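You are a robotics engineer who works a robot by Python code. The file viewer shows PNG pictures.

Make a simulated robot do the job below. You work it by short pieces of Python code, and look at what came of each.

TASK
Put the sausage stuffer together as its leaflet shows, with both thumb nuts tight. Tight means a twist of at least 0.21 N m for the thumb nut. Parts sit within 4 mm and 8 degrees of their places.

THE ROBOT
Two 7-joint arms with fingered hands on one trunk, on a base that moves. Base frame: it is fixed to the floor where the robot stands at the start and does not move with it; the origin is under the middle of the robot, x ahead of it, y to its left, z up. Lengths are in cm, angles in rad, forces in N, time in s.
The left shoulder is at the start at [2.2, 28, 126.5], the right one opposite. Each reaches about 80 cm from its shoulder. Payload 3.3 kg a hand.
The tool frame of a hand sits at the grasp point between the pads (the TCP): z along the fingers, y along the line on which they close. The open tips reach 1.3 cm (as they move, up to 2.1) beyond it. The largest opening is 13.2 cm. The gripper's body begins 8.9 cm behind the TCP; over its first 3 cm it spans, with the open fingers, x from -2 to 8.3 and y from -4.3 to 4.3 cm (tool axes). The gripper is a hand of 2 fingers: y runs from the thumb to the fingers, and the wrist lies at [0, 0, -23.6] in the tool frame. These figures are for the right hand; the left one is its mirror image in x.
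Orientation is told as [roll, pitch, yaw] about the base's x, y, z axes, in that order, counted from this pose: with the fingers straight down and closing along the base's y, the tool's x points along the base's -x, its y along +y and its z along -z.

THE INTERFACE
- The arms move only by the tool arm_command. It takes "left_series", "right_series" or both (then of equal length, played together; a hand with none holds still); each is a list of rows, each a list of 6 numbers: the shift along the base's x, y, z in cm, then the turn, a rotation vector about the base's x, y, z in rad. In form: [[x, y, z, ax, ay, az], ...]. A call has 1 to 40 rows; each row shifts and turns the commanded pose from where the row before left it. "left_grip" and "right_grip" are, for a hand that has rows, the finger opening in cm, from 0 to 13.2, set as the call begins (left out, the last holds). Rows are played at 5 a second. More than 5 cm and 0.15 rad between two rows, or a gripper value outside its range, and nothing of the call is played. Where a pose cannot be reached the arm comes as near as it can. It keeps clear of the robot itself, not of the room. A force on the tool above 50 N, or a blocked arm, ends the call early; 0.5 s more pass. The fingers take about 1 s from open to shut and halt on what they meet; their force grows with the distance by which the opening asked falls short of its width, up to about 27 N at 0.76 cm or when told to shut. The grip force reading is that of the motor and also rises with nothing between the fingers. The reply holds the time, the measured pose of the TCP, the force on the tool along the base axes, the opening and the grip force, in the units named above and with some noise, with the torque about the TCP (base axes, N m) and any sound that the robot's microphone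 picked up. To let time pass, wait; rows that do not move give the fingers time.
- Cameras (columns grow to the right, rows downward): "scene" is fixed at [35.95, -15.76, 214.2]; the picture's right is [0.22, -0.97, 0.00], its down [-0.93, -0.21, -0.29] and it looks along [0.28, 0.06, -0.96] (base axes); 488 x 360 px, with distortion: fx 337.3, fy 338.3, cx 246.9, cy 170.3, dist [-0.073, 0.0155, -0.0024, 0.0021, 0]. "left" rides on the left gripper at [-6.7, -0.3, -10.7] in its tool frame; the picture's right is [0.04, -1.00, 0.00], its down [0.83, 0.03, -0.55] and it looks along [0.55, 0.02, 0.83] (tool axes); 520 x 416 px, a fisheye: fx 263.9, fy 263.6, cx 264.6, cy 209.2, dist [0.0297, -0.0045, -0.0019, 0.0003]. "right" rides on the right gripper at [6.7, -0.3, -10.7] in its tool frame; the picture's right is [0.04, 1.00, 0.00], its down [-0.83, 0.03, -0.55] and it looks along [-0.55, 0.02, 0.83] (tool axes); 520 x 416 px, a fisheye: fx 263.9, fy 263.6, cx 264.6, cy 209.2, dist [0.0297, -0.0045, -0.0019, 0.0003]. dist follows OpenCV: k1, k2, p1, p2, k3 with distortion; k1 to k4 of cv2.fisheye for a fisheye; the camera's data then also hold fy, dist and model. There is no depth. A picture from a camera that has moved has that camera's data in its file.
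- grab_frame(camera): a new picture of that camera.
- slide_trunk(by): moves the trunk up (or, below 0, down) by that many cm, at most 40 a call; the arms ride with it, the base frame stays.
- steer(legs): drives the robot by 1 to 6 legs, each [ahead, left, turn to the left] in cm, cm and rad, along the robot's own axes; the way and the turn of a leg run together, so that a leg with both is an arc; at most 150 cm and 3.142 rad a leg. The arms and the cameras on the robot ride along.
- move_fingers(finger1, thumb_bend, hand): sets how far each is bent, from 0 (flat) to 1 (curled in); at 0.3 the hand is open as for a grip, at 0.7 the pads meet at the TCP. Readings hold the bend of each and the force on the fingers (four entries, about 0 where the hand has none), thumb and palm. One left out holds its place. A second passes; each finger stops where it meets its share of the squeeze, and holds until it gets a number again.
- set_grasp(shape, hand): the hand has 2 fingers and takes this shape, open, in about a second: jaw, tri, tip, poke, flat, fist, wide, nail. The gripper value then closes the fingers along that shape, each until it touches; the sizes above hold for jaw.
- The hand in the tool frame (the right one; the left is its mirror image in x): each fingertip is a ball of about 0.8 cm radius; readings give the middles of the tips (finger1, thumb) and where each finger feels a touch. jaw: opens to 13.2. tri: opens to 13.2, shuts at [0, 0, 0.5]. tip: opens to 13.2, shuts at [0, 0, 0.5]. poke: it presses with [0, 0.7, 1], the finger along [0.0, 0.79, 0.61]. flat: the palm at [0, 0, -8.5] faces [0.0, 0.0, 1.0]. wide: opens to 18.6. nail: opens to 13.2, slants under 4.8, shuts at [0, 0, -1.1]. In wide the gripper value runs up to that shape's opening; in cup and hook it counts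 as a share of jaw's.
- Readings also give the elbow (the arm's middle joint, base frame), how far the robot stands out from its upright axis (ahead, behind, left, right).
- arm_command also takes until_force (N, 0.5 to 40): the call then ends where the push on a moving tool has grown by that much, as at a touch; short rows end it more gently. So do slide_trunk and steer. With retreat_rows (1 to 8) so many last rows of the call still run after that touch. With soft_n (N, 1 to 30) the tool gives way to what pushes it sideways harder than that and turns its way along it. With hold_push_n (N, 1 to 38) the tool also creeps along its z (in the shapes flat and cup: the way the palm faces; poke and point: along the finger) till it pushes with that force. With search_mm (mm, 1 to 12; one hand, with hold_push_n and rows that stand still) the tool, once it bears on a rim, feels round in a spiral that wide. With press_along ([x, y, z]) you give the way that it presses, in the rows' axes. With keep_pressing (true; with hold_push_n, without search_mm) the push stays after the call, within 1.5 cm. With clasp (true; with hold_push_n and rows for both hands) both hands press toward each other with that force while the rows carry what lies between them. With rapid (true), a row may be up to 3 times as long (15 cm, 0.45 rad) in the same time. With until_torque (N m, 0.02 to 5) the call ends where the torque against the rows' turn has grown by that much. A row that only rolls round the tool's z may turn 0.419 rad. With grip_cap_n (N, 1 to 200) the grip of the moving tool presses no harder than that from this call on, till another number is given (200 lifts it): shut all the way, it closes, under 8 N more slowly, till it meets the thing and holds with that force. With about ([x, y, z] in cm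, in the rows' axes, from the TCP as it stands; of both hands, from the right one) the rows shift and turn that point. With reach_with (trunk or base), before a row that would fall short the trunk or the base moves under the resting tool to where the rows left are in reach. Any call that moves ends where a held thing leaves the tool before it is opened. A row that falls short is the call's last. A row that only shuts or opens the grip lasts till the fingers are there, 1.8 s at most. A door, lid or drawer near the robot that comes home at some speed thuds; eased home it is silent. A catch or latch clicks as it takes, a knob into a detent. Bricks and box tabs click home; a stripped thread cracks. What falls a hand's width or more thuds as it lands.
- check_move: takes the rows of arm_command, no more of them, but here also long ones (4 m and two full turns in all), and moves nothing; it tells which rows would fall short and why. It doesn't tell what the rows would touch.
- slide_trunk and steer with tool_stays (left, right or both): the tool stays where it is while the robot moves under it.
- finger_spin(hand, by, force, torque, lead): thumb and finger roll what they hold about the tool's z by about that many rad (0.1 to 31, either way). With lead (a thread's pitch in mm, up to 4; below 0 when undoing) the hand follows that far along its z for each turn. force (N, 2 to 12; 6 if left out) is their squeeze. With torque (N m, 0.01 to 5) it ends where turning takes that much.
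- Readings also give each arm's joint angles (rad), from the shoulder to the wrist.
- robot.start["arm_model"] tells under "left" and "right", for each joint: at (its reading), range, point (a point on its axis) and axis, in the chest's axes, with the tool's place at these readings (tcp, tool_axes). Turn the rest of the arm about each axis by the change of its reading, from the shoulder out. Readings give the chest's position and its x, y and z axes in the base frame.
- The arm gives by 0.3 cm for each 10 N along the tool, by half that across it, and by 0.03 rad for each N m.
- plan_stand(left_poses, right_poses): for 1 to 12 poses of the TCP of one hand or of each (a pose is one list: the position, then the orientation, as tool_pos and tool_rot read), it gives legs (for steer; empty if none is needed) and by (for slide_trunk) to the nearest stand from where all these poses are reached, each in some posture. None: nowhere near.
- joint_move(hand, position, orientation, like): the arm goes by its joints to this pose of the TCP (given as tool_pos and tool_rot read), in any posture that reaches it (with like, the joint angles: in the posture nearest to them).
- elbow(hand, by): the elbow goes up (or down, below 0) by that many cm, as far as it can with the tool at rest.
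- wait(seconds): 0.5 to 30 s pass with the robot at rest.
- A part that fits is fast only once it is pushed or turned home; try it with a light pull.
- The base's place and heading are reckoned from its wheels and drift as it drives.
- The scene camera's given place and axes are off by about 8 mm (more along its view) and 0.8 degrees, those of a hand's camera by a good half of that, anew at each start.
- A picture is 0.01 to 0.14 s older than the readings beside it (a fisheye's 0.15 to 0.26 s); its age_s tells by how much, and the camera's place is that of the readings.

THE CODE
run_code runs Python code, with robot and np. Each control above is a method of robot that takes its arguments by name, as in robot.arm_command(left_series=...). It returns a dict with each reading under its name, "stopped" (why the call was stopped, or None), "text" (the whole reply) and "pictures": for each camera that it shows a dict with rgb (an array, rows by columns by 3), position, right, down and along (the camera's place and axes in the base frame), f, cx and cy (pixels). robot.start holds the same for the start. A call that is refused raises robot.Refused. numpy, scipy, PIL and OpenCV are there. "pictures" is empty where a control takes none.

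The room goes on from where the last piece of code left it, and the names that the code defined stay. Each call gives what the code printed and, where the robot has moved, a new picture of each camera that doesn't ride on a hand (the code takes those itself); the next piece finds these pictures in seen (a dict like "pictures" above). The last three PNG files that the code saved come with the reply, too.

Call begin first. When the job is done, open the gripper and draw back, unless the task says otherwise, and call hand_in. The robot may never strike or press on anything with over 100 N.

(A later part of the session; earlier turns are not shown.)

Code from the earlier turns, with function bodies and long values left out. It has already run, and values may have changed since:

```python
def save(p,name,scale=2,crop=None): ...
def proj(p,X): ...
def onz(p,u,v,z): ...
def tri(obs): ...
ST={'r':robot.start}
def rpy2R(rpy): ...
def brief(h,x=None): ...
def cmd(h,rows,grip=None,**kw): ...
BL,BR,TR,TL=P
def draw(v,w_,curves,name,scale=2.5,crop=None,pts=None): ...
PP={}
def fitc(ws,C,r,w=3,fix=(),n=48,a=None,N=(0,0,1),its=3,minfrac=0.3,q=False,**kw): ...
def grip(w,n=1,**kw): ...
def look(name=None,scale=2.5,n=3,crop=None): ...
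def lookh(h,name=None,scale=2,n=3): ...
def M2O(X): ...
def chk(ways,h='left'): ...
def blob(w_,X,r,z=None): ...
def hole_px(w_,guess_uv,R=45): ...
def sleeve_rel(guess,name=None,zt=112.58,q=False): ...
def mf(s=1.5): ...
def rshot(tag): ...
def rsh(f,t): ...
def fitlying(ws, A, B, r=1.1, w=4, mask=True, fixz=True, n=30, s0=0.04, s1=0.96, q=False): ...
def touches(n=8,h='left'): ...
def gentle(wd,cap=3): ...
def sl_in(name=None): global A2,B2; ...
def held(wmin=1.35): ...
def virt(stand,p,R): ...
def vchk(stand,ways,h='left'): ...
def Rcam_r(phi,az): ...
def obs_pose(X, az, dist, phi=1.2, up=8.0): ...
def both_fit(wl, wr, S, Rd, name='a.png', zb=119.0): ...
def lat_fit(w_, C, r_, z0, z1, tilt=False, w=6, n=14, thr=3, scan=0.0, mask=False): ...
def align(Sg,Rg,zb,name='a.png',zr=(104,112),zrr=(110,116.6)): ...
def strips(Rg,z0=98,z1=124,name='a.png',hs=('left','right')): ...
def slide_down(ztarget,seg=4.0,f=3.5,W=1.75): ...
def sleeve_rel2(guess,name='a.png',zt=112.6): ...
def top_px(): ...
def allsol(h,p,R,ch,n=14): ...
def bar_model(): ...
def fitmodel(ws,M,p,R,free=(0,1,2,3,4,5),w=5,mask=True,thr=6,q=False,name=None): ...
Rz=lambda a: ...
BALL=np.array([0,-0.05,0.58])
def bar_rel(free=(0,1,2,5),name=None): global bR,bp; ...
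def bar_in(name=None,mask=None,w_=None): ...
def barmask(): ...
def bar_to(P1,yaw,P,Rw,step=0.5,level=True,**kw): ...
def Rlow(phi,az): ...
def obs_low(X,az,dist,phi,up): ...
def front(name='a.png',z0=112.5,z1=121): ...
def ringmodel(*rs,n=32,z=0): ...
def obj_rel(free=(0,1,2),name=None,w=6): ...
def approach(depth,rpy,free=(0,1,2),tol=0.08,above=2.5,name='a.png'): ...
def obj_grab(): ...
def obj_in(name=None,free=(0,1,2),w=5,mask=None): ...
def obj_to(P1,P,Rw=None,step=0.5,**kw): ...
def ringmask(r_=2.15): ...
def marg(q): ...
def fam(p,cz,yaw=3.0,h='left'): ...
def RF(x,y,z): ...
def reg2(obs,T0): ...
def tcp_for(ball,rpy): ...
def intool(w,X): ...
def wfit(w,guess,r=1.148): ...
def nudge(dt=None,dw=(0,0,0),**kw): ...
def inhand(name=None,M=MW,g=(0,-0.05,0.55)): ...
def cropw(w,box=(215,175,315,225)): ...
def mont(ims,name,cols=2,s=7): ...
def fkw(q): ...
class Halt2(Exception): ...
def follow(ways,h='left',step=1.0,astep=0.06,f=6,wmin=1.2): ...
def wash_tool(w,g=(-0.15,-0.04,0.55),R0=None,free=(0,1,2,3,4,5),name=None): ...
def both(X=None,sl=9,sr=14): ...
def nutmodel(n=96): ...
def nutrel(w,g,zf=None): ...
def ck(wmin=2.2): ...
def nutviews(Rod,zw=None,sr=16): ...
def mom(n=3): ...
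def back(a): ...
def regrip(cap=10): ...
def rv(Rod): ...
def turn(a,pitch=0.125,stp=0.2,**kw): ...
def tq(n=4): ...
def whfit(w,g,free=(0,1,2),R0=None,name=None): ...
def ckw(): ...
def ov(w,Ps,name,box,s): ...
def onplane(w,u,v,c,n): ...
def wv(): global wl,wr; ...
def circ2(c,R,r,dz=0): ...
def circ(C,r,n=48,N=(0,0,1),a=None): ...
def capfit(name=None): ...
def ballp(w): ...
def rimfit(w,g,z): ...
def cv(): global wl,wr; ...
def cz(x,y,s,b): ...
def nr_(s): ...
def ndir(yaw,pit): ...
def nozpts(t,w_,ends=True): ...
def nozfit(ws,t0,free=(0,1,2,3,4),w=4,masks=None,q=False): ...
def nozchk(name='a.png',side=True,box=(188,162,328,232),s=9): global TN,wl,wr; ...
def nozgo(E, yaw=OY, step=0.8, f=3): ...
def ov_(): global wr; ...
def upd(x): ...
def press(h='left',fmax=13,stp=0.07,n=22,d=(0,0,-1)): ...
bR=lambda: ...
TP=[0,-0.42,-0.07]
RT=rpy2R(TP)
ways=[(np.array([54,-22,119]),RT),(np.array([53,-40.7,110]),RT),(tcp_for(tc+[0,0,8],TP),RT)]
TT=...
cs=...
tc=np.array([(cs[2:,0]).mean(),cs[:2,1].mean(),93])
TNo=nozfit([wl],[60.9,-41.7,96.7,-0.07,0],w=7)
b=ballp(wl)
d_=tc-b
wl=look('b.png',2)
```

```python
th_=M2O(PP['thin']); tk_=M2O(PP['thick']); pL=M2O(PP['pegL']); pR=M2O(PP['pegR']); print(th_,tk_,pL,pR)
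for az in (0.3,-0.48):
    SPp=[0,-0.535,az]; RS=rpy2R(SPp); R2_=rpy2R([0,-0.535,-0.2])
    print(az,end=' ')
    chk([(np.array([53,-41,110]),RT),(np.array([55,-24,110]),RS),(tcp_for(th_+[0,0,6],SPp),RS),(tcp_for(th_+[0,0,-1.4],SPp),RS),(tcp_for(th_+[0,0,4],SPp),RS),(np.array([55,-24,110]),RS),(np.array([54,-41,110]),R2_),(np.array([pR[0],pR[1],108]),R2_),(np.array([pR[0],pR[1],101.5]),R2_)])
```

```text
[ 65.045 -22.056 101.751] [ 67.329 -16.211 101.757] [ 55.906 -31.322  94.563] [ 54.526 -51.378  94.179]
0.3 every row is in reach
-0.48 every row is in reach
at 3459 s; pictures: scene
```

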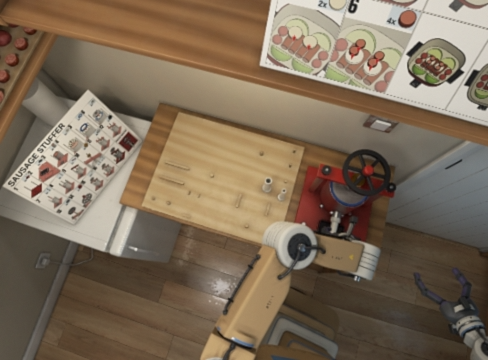

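```python
SPp=[0,-0.535,0.3]; RS=rpy2R(SPp)
follow([(np.array([53,-41,110]),RT),(np.array([55,-24,110]),RS),(tcp_for(th_+[0,0,5],SPp),RS)],step=2,astep=0.06,f=5,wmin=0)
cmd('left',[[0]*6]*3,grip=3.4); brief('left')
w1=look('a.png',2); save(w1,'b.png',8,crop=(205,150,325,250))
```

```text
left t 3475.5 pos [64.57, -22.17, 107.09] rot [-0.01, -0.53, 0.311] F [-0.7, 0.1, 0.2] M [-0.02, 0.03, 0.01] w 3.31 gf 0.0 stop: None
at 3476 s; pictures: scene, a.png, b.png
```

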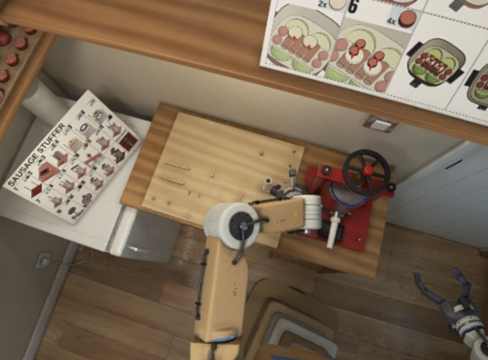

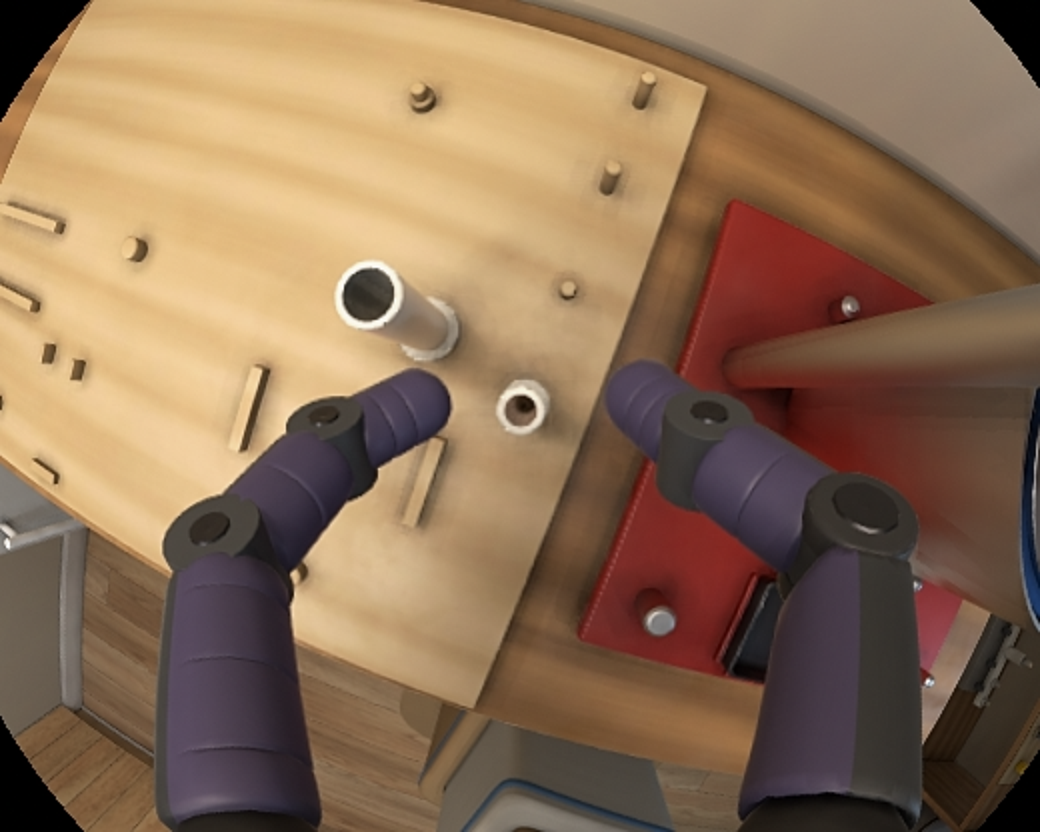

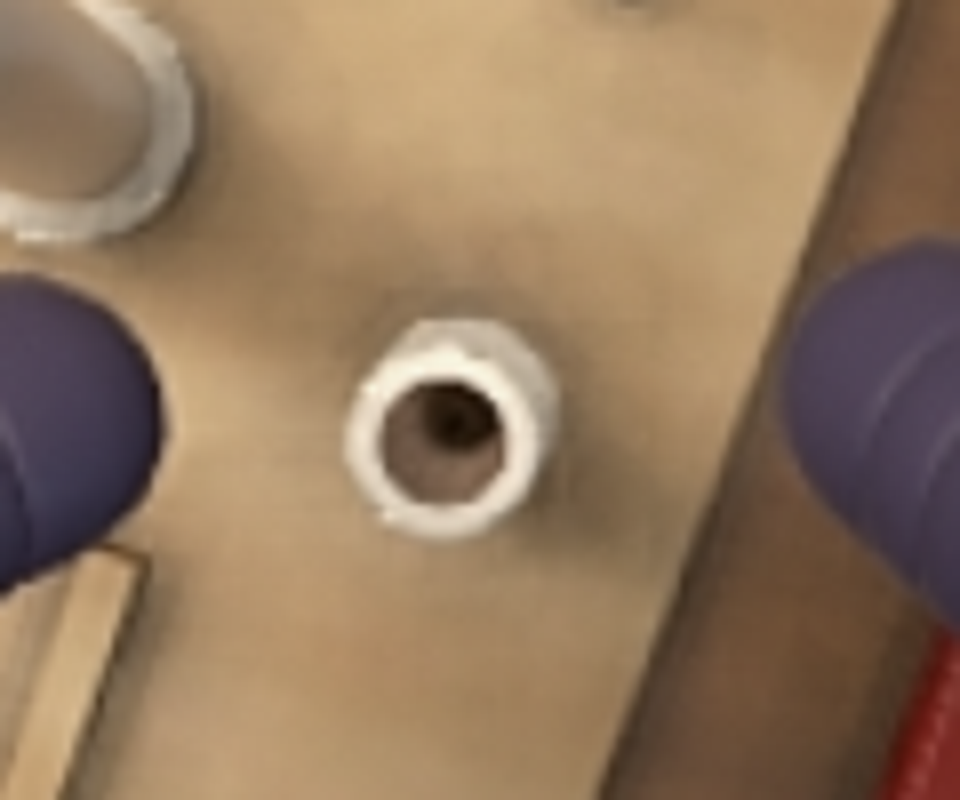

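```python
def topfit(w,g,ri,z,name=None,w_=3):
    zi=fitc([w],[g[0],g[1],z],ri,w=w_,fix=(2,),q=True,sign=1)
    b=ballp(w); print('top',zi.round(3),'rel ball',(zi[:3]-b).round(2))
    if name: draw(w,w,[circ(zi[:3],zi[3])],name,8,crop=(205,150,325,250))
    return zi
g0=np.array(onz(w1,*cz(443,443,8,(205,150)),101.75)).reshape(-1)
zi=topfit(w1,g0,0.53,101.75)
d_=zi[:3]+[0,0,1.3]-ballp(w1)
cmd('left',[list(d_/5)+[0,0,0]]*5+[[0]*6]*2,until_force=3)
w2=look(None); zi2=topfit(w2,zi,0.53,101.75)
print(fitc([w1,w2],zi2[:3],0.53,w=2,sign=1))
d_=zi2[:3]+[0,0,-1.5]-ballp(w2)
cmd('left',[[d_[0],d_[1],0,0,0,0]]+[[0,0,d_[2]/7,0,0,0]]*7+[[0]*6]*2,grip=3.0,until_force=2.5); brief('left')
w3=look('a.png',2); zi3=topfit(w3,zi2,0.53,101.75,'b.png',w_=4)
```

```text
top [ 64.347 -22.03  101.75    0.499] rel ball [-0.52  0.1  -4.84]
top [ 64.401 -22.027 101.75    0.508] rel ball [-0.02  0.17 -1.33]
[ 64.437 -22.053 103.878   0.428] views 2 pts 96 mad 0.09
[ 64.437 -22.053 103.878   0.428]
left t 3481.3 pos [64.08, -21.82, 100.84] rot [-0.01, -0.53, 0.311] F [-0.7, -1.1, 0.7] M [-0.01, -0.02, 0.02] w 2.86 gf 0.1 stop: None
top [ 64.38  -21.992 101.75    0.512] rel ball [-0.01 -0.21  1.4 ]
at 3482 s; pictures: scene, a.png, b.png
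```

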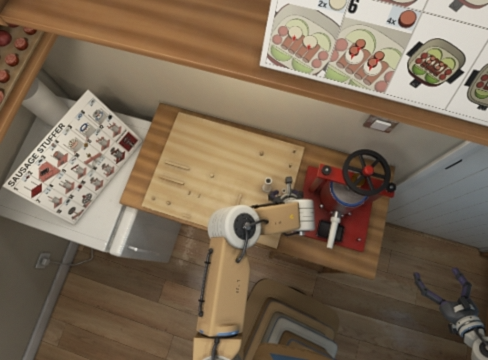

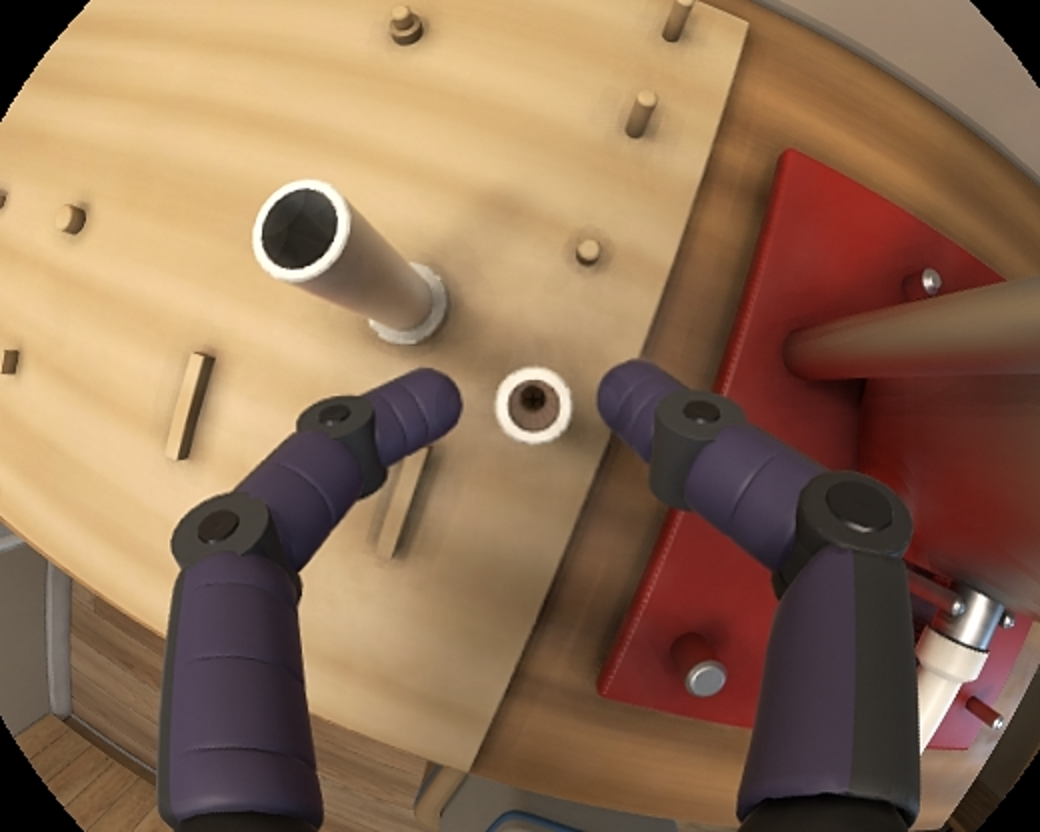

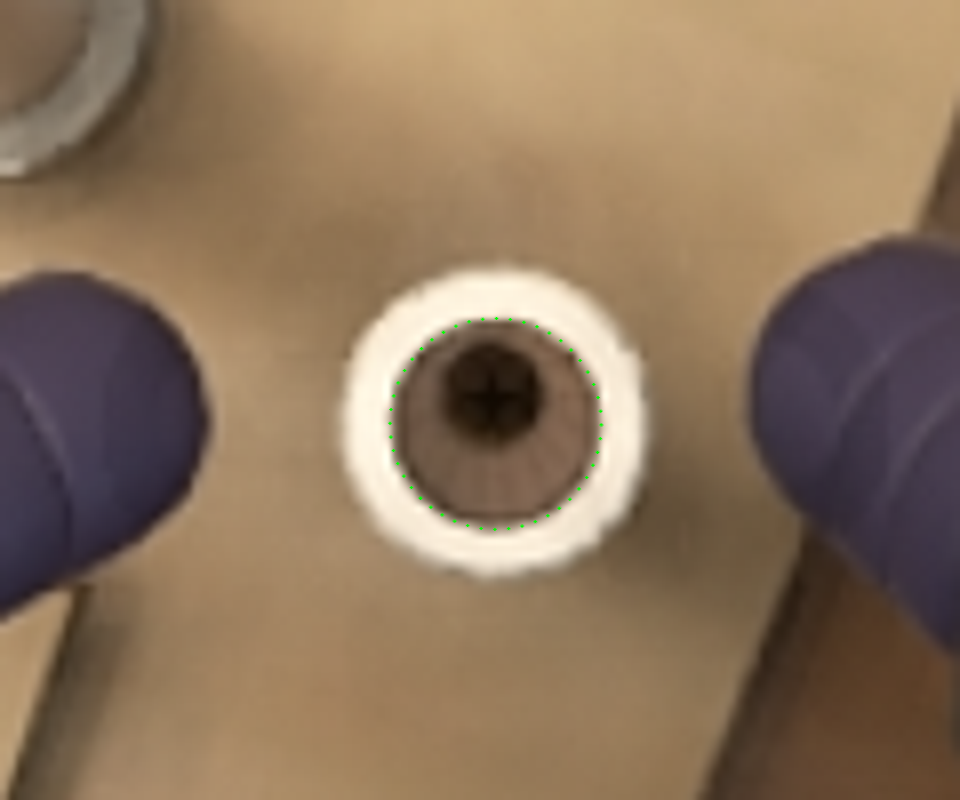

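```python
cmd('left',[[-0.04,-0.13,0,0,0,0]]+[[0]*6]*3,grip=2.4,until_force=2.5); brief('left')
w3=look(None); zi3=topfit(w3,zi3,0.52,101.75,None,w_=4)
gentle(1.45); brief('left'); touches(4)
w4=look(None); zi4=topfit(w4,zi3,0.52,101.75,'b.png',w_=4)
```

```text
left t 3482.8 pos [63.94, -21.95, 100.88] rot [-0.01, -0.53, 0.311] F [0.3, 0.0, 0.3] M [0.0, 0.02, -0.03] w 2.32 gf 0.1 stop: None
top [ 64.302 -21.975 101.75    0.512] rel ball [ 0.07 -0.06  1.38]
left t 3487.6 pos [63.94, -21.94, 100.87] rot [-0.01, -0.53, 0.311] F [-0.7, 0.9, -0.5] M [-0.02, 0.0, -0.01] w 1.8 gf 2.8 stop: None
touch [[0.02, 0.74, 0.38], [-0.0, -0.72, 0.38]] tips [[0.01, 1.38, 0.43], [0.01, -1.51, 0.33]] w 1.8 ff 0.8 0.7 F [0.15, -0.01, -0.19]
top [ 64.285 -21.998 101.75    0.511] rel ball [ 0.05 -0.09  1.38]
at 3490 s; pictures: scene, b.png
```

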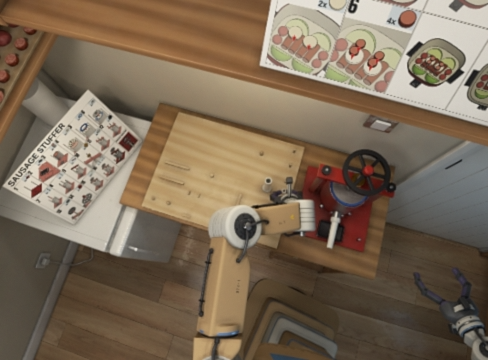

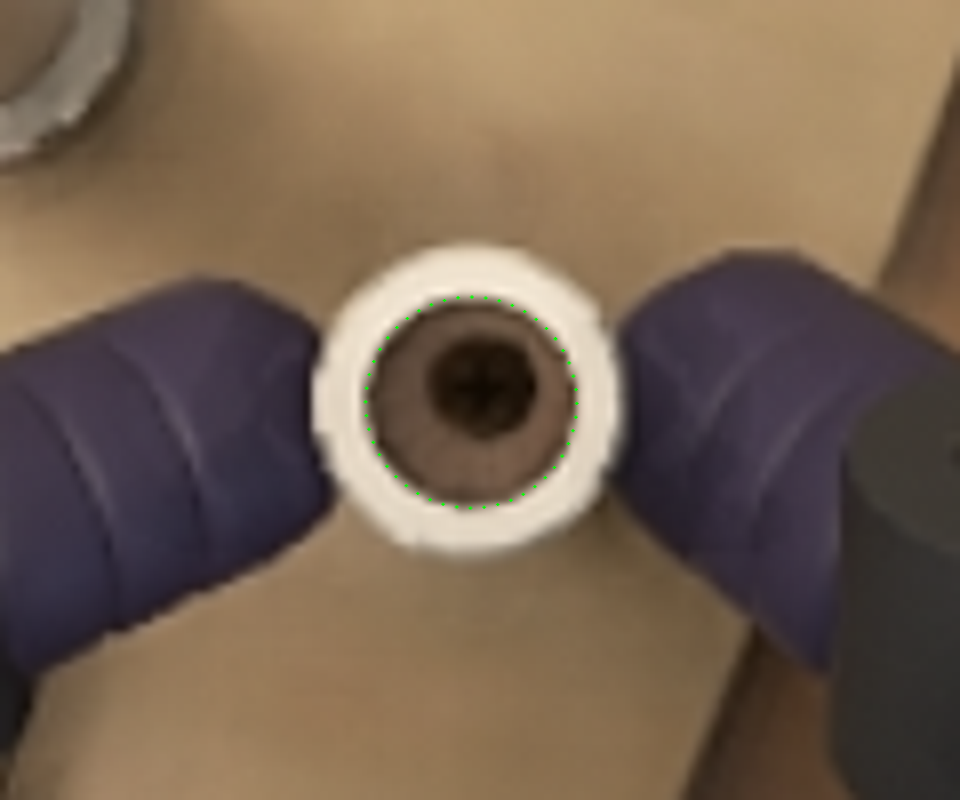

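```python
for c_ in (5,7):
    grip(0,4,grip_cap_n=c_); brief('left'); touches(2)
    w4=look(None); zi4=topfit(w4,zi4,0.52,101.75,'b.png',w_=4)
```

```text
left t 3491.1 pos [63.94, -21.95, 100.88] rot [-0.01, -0.53, 0.311] F [-0.1, -0.7, 0.4] M [0.02, -0.02, -0.01] w 1.41 gf 5.4 stop: None
touch [[-0.01, 0.68, 0.38], [-0.02, -0.76, 0.42]] tips [[-0.02, 1.33, 0.46], [0.0, -1.42, 0.4]] w 1.4 ff 3.3 3.3 F [-0.34, 0.01, 0.97]
top [ 64.309 -21.991 101.75    0.513] rel ball [ 0.07 -0.08  1.36]
left t 3493.5 pos [63.94, -21.94, 100.88] rot [-0.01, -0.53, 0.311] F [-0.8, 0.5, -0.2] M [0.03, 0.0, 0.0] w 1.3 gf 6.4 stop: None
touch [[-0.01, 0.74, 0.42], [0.05, -0.73, 0.43]] tips [[-0.02, 1.33, 0.46], [0.0, -1.37, 0.39]] w 1.3 ff 5.8 5.7 F [-0.4, 0.18, 0.49]
top [ 64.291 -21.961 101.75    0.512] rel ball [ 0.05 -0.05  1.37]
at 3495 s; pictures: scene, b.png
```

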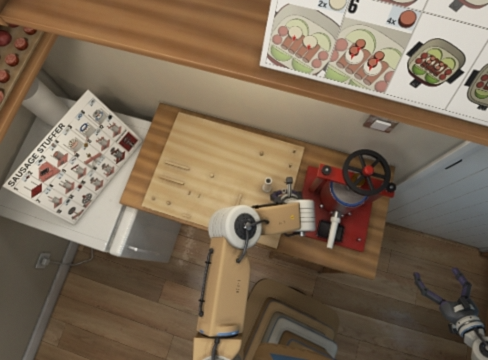

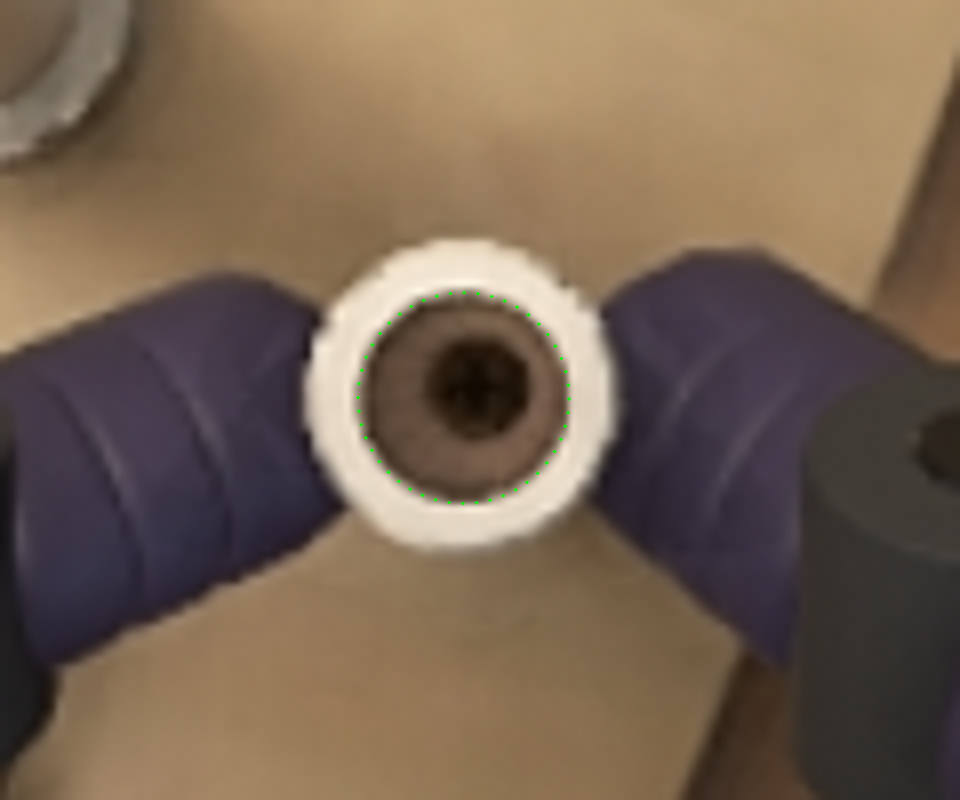

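```python
def tubechk(ri,name=None,dz=1.37):
    global wl
    wl=look(None); b=ballp(wl); z=fitc([wl],b+TR[0],ri,w=4,fix=(2,),q=True,sign=1); TR[0]=z[:3]-b
    print('top rel',TR[0].round(2),'r',z[3].round(3),'w',ST['r']['left_width'],'gf',ST['r']['left_grasp_force'],'ball',b.round(2))
    if name: save(wl,name,8,crop=(205,150,325,250))
TR=[np.array([0.05,-0.05,1.37])]
cmd('left',[[0,0,0.2,0,0,0]]*4+[[0]*6]*2,until_force=2.5); brief('left'); tubechk(0.51)
upd(robot.wait(seconds=8)); print(ST['r']['left_mean force']); tubechk(0.51); ck(1.0)
cmd('left',[[0,0,0.3,0,0,0]]*12+[[0]*6]*2,until_force=2.5); brief('left'); tubechk(0.51,'b.png'); save(wl,'a.png',2)
```

```text
left t 3496.4 pos [63.98, -21.94, 101.63] rot [-0.01, -0.53, 0.311] F [0.7, 0.4, 0.1] M [0.03, 0.0, 0.02] w 1.3 gf 6.9 stop: None
top rel [0.04 0.03 1.37] r 0.512 w 1.3 gf 7.0 ball [ 64.28 -21.9  101.13]
[0.04, 0.09, -0.1]
top rel [ 0.05 -0.05  1.37] r 0.51 w 1.35 gf 6.8 ball [ 64.28 -21.9  101.12]
left t 3508.4 pos [64.15, -21.99, 105.24] rot [-0.01, -0.53, 0.311] F [0.0, 0.2, 0.3] M [0.0, -0.01, 0.03] w 1.19 gf 6.9 stop: None
top rel [0.02 0.02 1.37] r 0.507 w 1.19 gf 7.1 ball [ 64.45 -21.96 104.73]
at 3509 s; pictures: scene, b.png, a.png
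```

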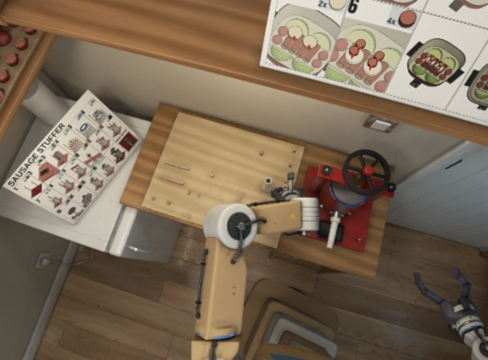

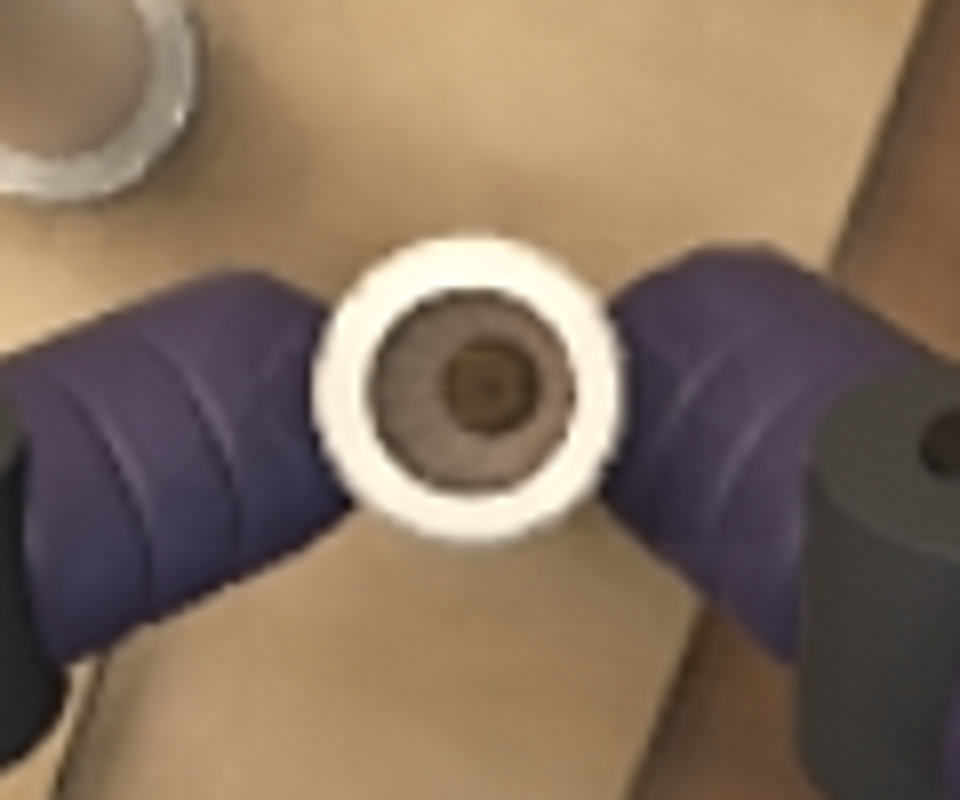

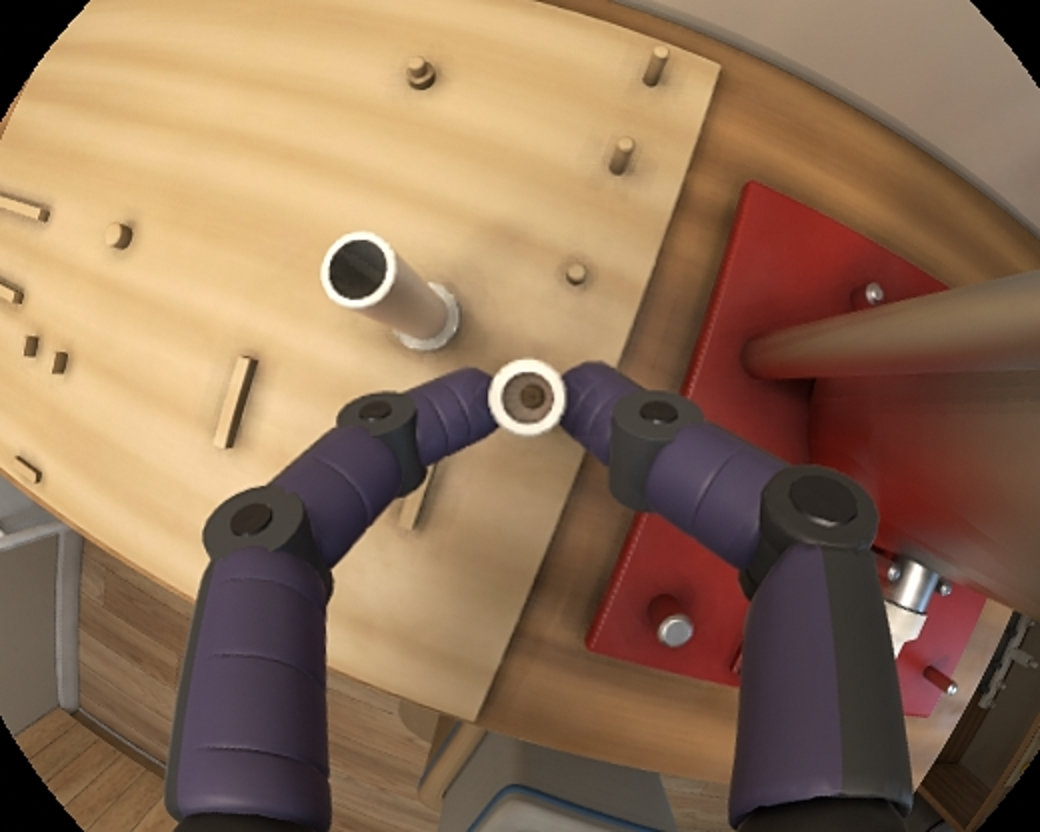

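```python
cmd('left',[[0,0,0.3,0,0,0]]*5+[[0]*6]*2,until_force=2.5); tubechk(0.51); ck(1.0)
XR=np.array([pR[0],pR[1],95.0])
for az,dist in ((1.2,29),(1.0,29),(0.8,29)):
    Pn,Rn_=obs_low(XR,az,dist,0.92,4); print(az,Pn.round(1),end=' ')
    chk([(Pn+[-1,-2,7],Rn_),(Pn,Rn_)],'right')
```

```text
top rel [0.09 0.01 1.37] r 0.504 w 1.19 gf 6.6 ball [ 64.35 -21.99 106.39]
1.2 [ 48.3 -66.6  97.8] every row is in reach
1.0 [ 45.4 -65.   97.8] every row is in reach
0.8 [ 42.9 -63.   97.8] every row is in reach
at 3511 s; pictures: scene
```

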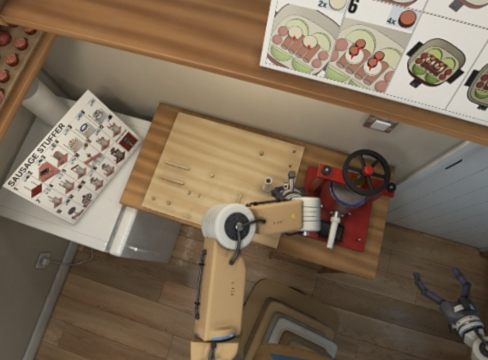

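```python
Pn,Rn_=obs_low(XR,1.1,29,0.92,4)
follow([(Pn+[-1,-2,7],Rn_),(Pn,Rn_)],'right',step=2,astep=0.08,f=6,wmin=0)
def SPR(az): return rpy2R([0,-0.535,az])
def bw(b,az): return (np.array(b,float)-SPR(az)@np.array(BALL),SPR(az))
follow([bw([62,-22.3,107],0.3),bw([57,-25,109],0.15)],step=0.8,astep=0.03,f=4,wmin=1.0); tubechk(0.51)
follow([bw([55.5,-35,109.6],-0.05),bw([55,-46,109.6],-0.2),bw([pR[0]-1.8,pR[1]+0.3,106.5],-0.25)],step=0.8,astep=0.03,f=4,wmin=1.0); cmd('left',[[0]*6]*2)
tubechk(0.51); save(wl,'a.png',2); wr=lookh('right','b.png',2)
```

```text
top rel [ 0.02 -0.05  1.37] r 0.511 w 1.19 gf 6.7 ball [ 57.14 -24.81 108.77]
top rel [-0.03 -0.04  1.37] r 0.512 w 1.29 gf 7.1 ball [ 52.67 -51.12 106.53]
at 3538 s; pictures: scene, a.png, b.png
```

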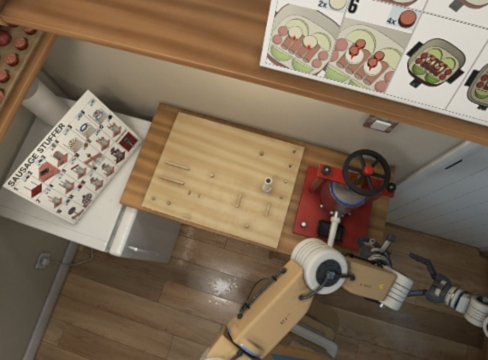

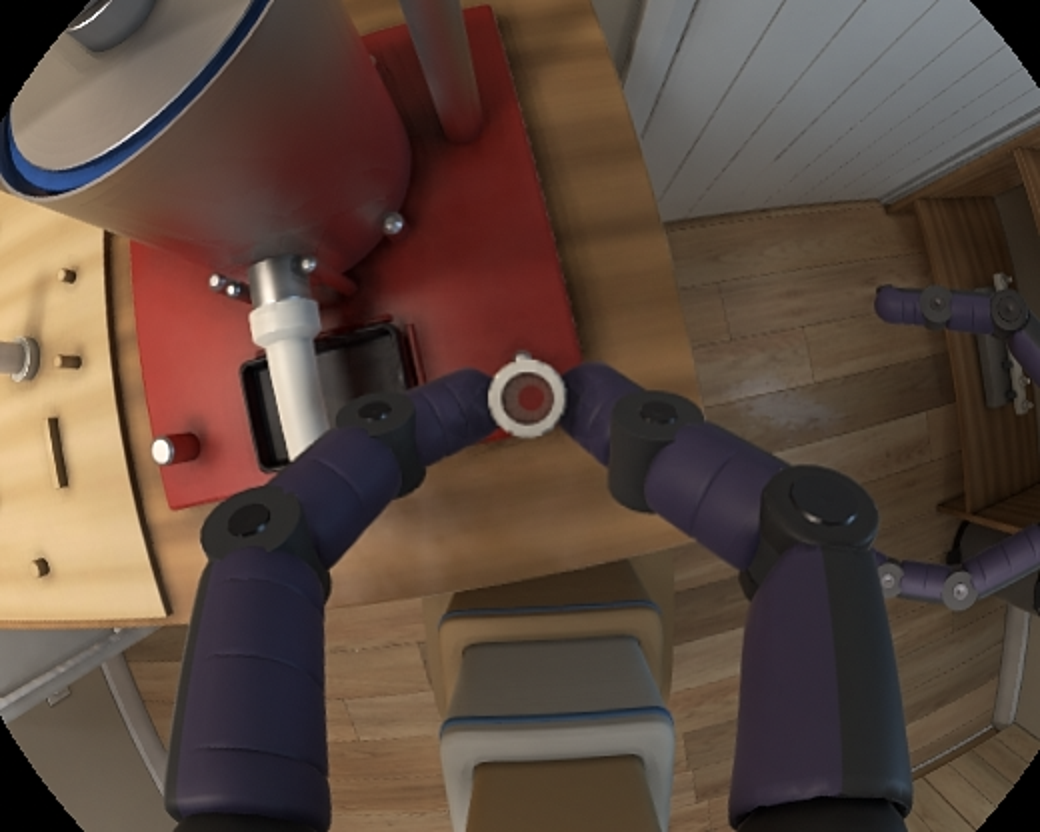

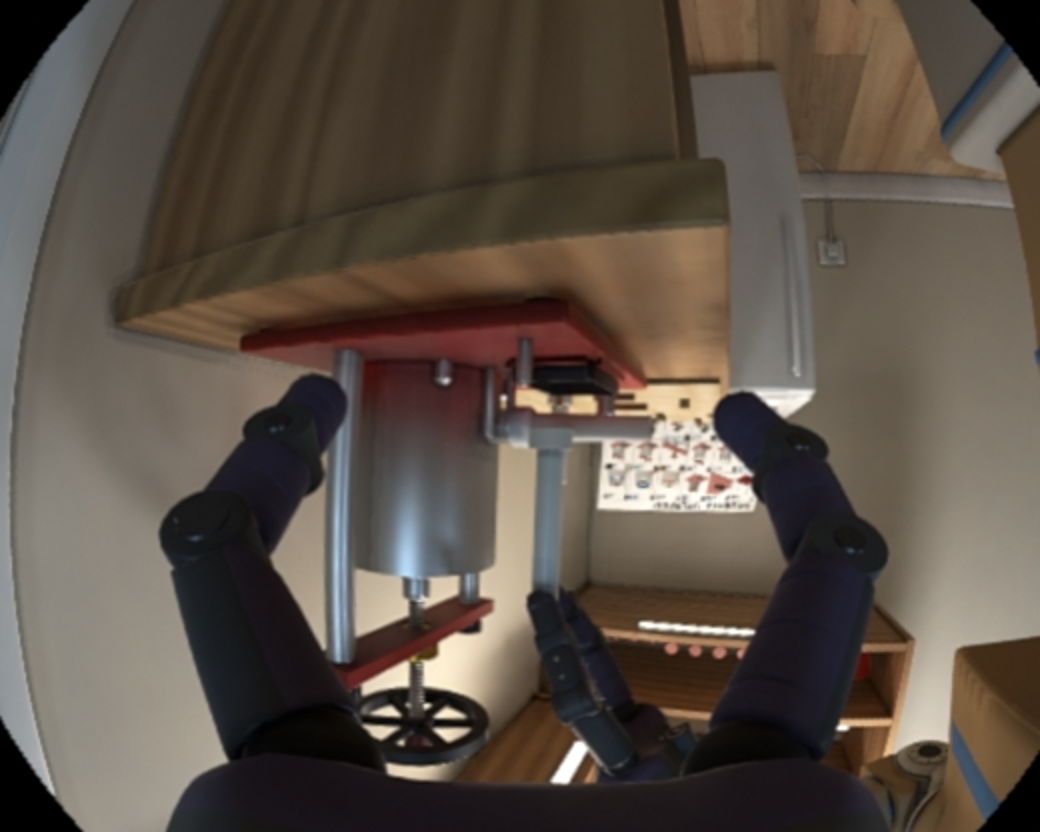

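```python
Pg,r1=tri([(wl,523/2,357/2),(wr,524/2,386/2)]); Mo,r2=tri([(wl,532/2,398/2),(wr,551/2,428/2)]); print(Pg,r1,Mo,r2,'ball',ballp(wl))
d_=Pg+[0,0,0.6]-Mo
cmd('left',[[d_[0]/4,d_[1]/4,0,0,0,0]]*4+[[0,0,d_[2]/6,0,0,0]]*6+[[0]*6]*3,until_force=2.5); brief('left')
def pv(ri,X):
    global wr
    tubechk(ri); save(wl,'a.png',18,crop=(240,175,290,225)); wr=lookh('right',None); u=np.array(proj(wr,X)).reshape(2).astype(int); save(wr,'b.png',14,crop=(u[0]-30,u[1]-28,u[0]+30,u[1]+32))
pv(0.51,Pg)
```

```text
[ 54.43 -51.27  94.94] [0.06, 0.06] [ 52.64 -51.18  97.28] [0.01, 0.01] ball [ 52.668 -51.115 106.534]
left t 3540.7 pos [54.31, -51.25, 105.21] rot [-0.002, -0.545, -0.255] F [-0.6, 0.6, -1.1] M [0.03, -0.01, -0.01] w 1.29 gf 6.9 stop: None
top rel [-0.02  0.01  1.37] r 0.512 w 1.29 gf 7.1 ball [ 54.6  -51.38 104.72]
at 3542 s; pictures: scene, a.png, b.png
```

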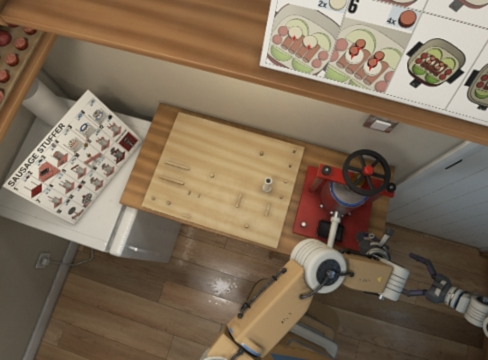

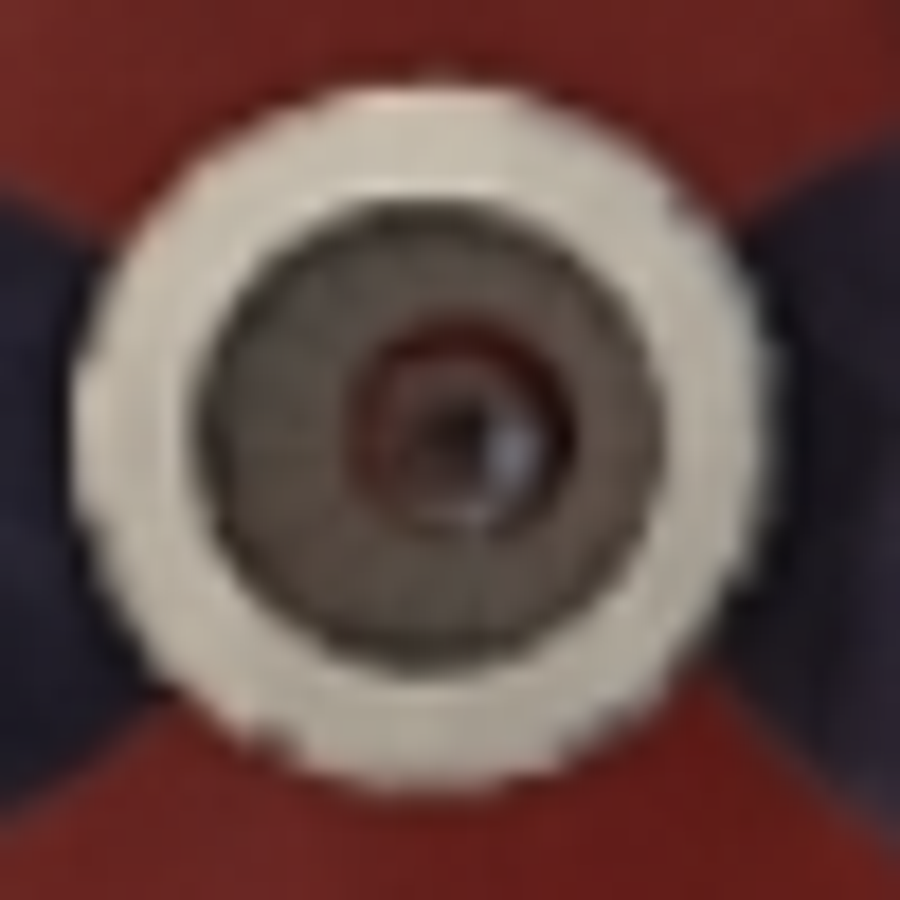

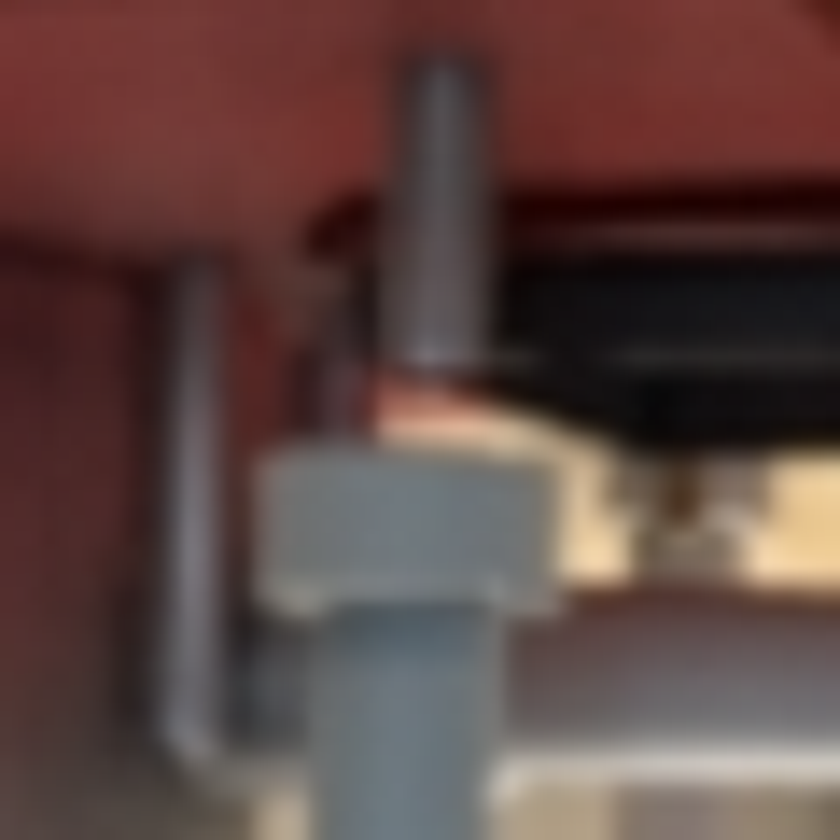

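```python
cmd('left',[[-0.11,0.03,0,0,0,0]]+[[0]*6]*2,until_force=2.5)
cmd('left',[[0,0,-0.12,0,0,0]]*10+[[0]*6]*2,until_force=2.5); brief('left')
pv(0.51,Pg)
```

```text
left t 3545.2 pos [54.03, -51.09, 103.92] rot [-0.002, -0.545, -0.255] F [0.2, 0.5, -0.4] M [0.01, 0.01, -0.04] w 1.3 gf 7.1 stop: None
top rel [ 0.01 -0.03  1.37] r 0.518 w 1.3 gf 6.8 ball [ 54.32 -51.21 103.43]
at 3546 s; pictures: scene, a.png, b.png
```

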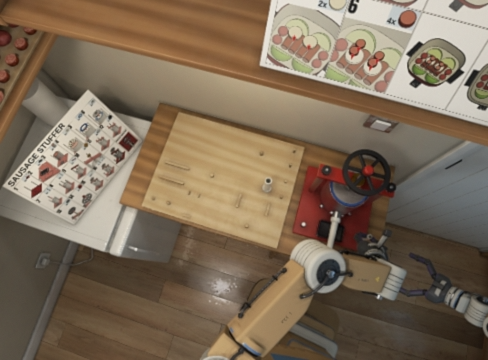

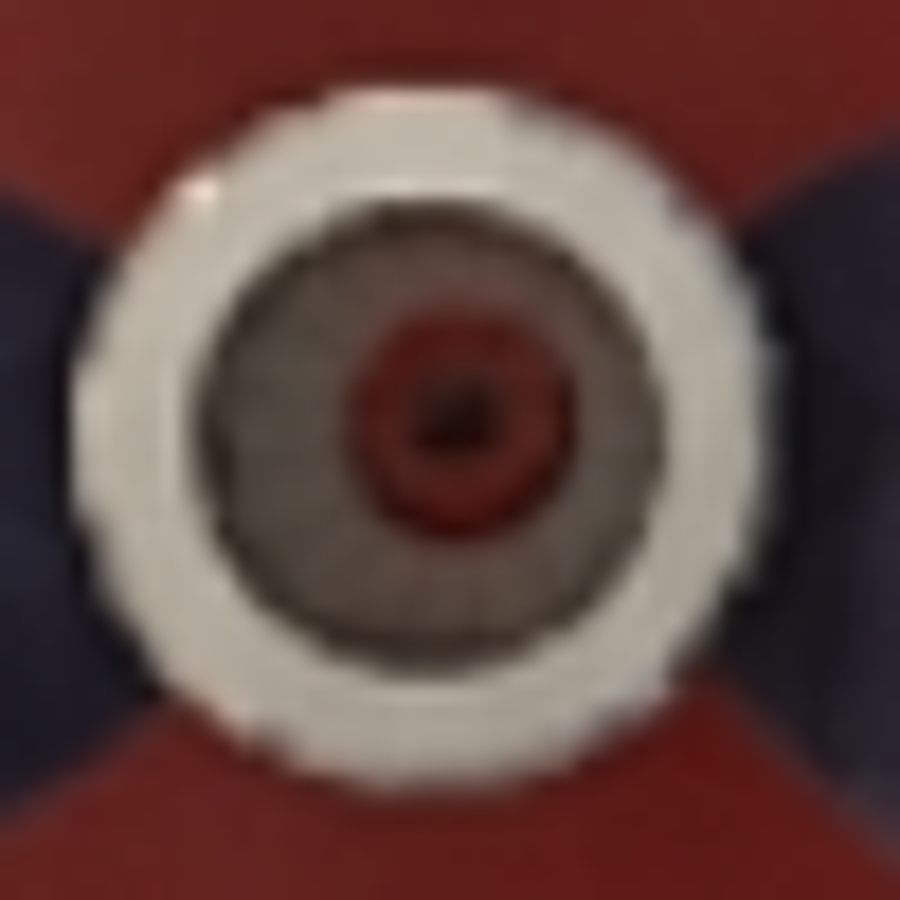

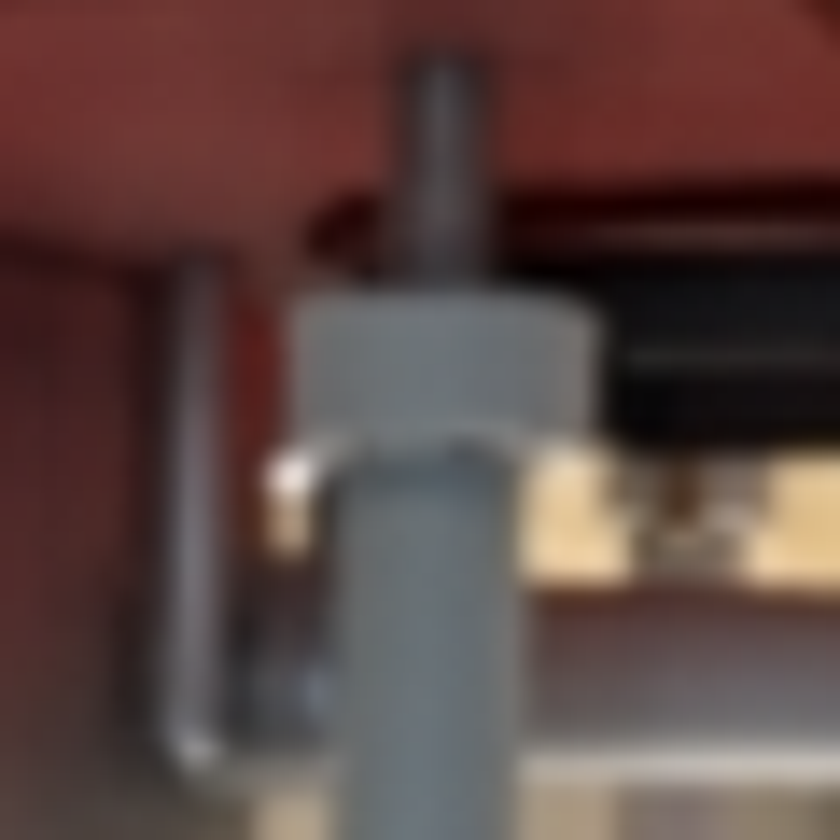

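```python
cmd('left',[[0.03,0,0,0,0,0]]+[[0,0,-0.12,0,0,0]]*19+[[0]*6]*2,until_force=2.2); brief('left')
upd(robot.wait(seconds=1)); print(ST['r']['left_mean force'])
pv(0.51,Pg)
```

```text
left t 3550.9 pos [54.12, -51.12, 101.91] rot [-0.002, -0.545, -0.255] F [0.1, 0.5, 0.6] M [0.02, -0.01, 0.01] w 1.33 gf 7.2 stop: stopped in row 21 (left hand): the force on the tool changed by as much as was asked; the commanded pose now lies on the row's line, as far along as the tool got
[-0.27, -0.16, 0.42]
top rel [-0.08 -0.02  1.37] r 0.514 w 1.33 gf 7.4 ball [ 54.41 -51.25 101.41]
at 3553 s; pictures: scene, a.png, b.png
```

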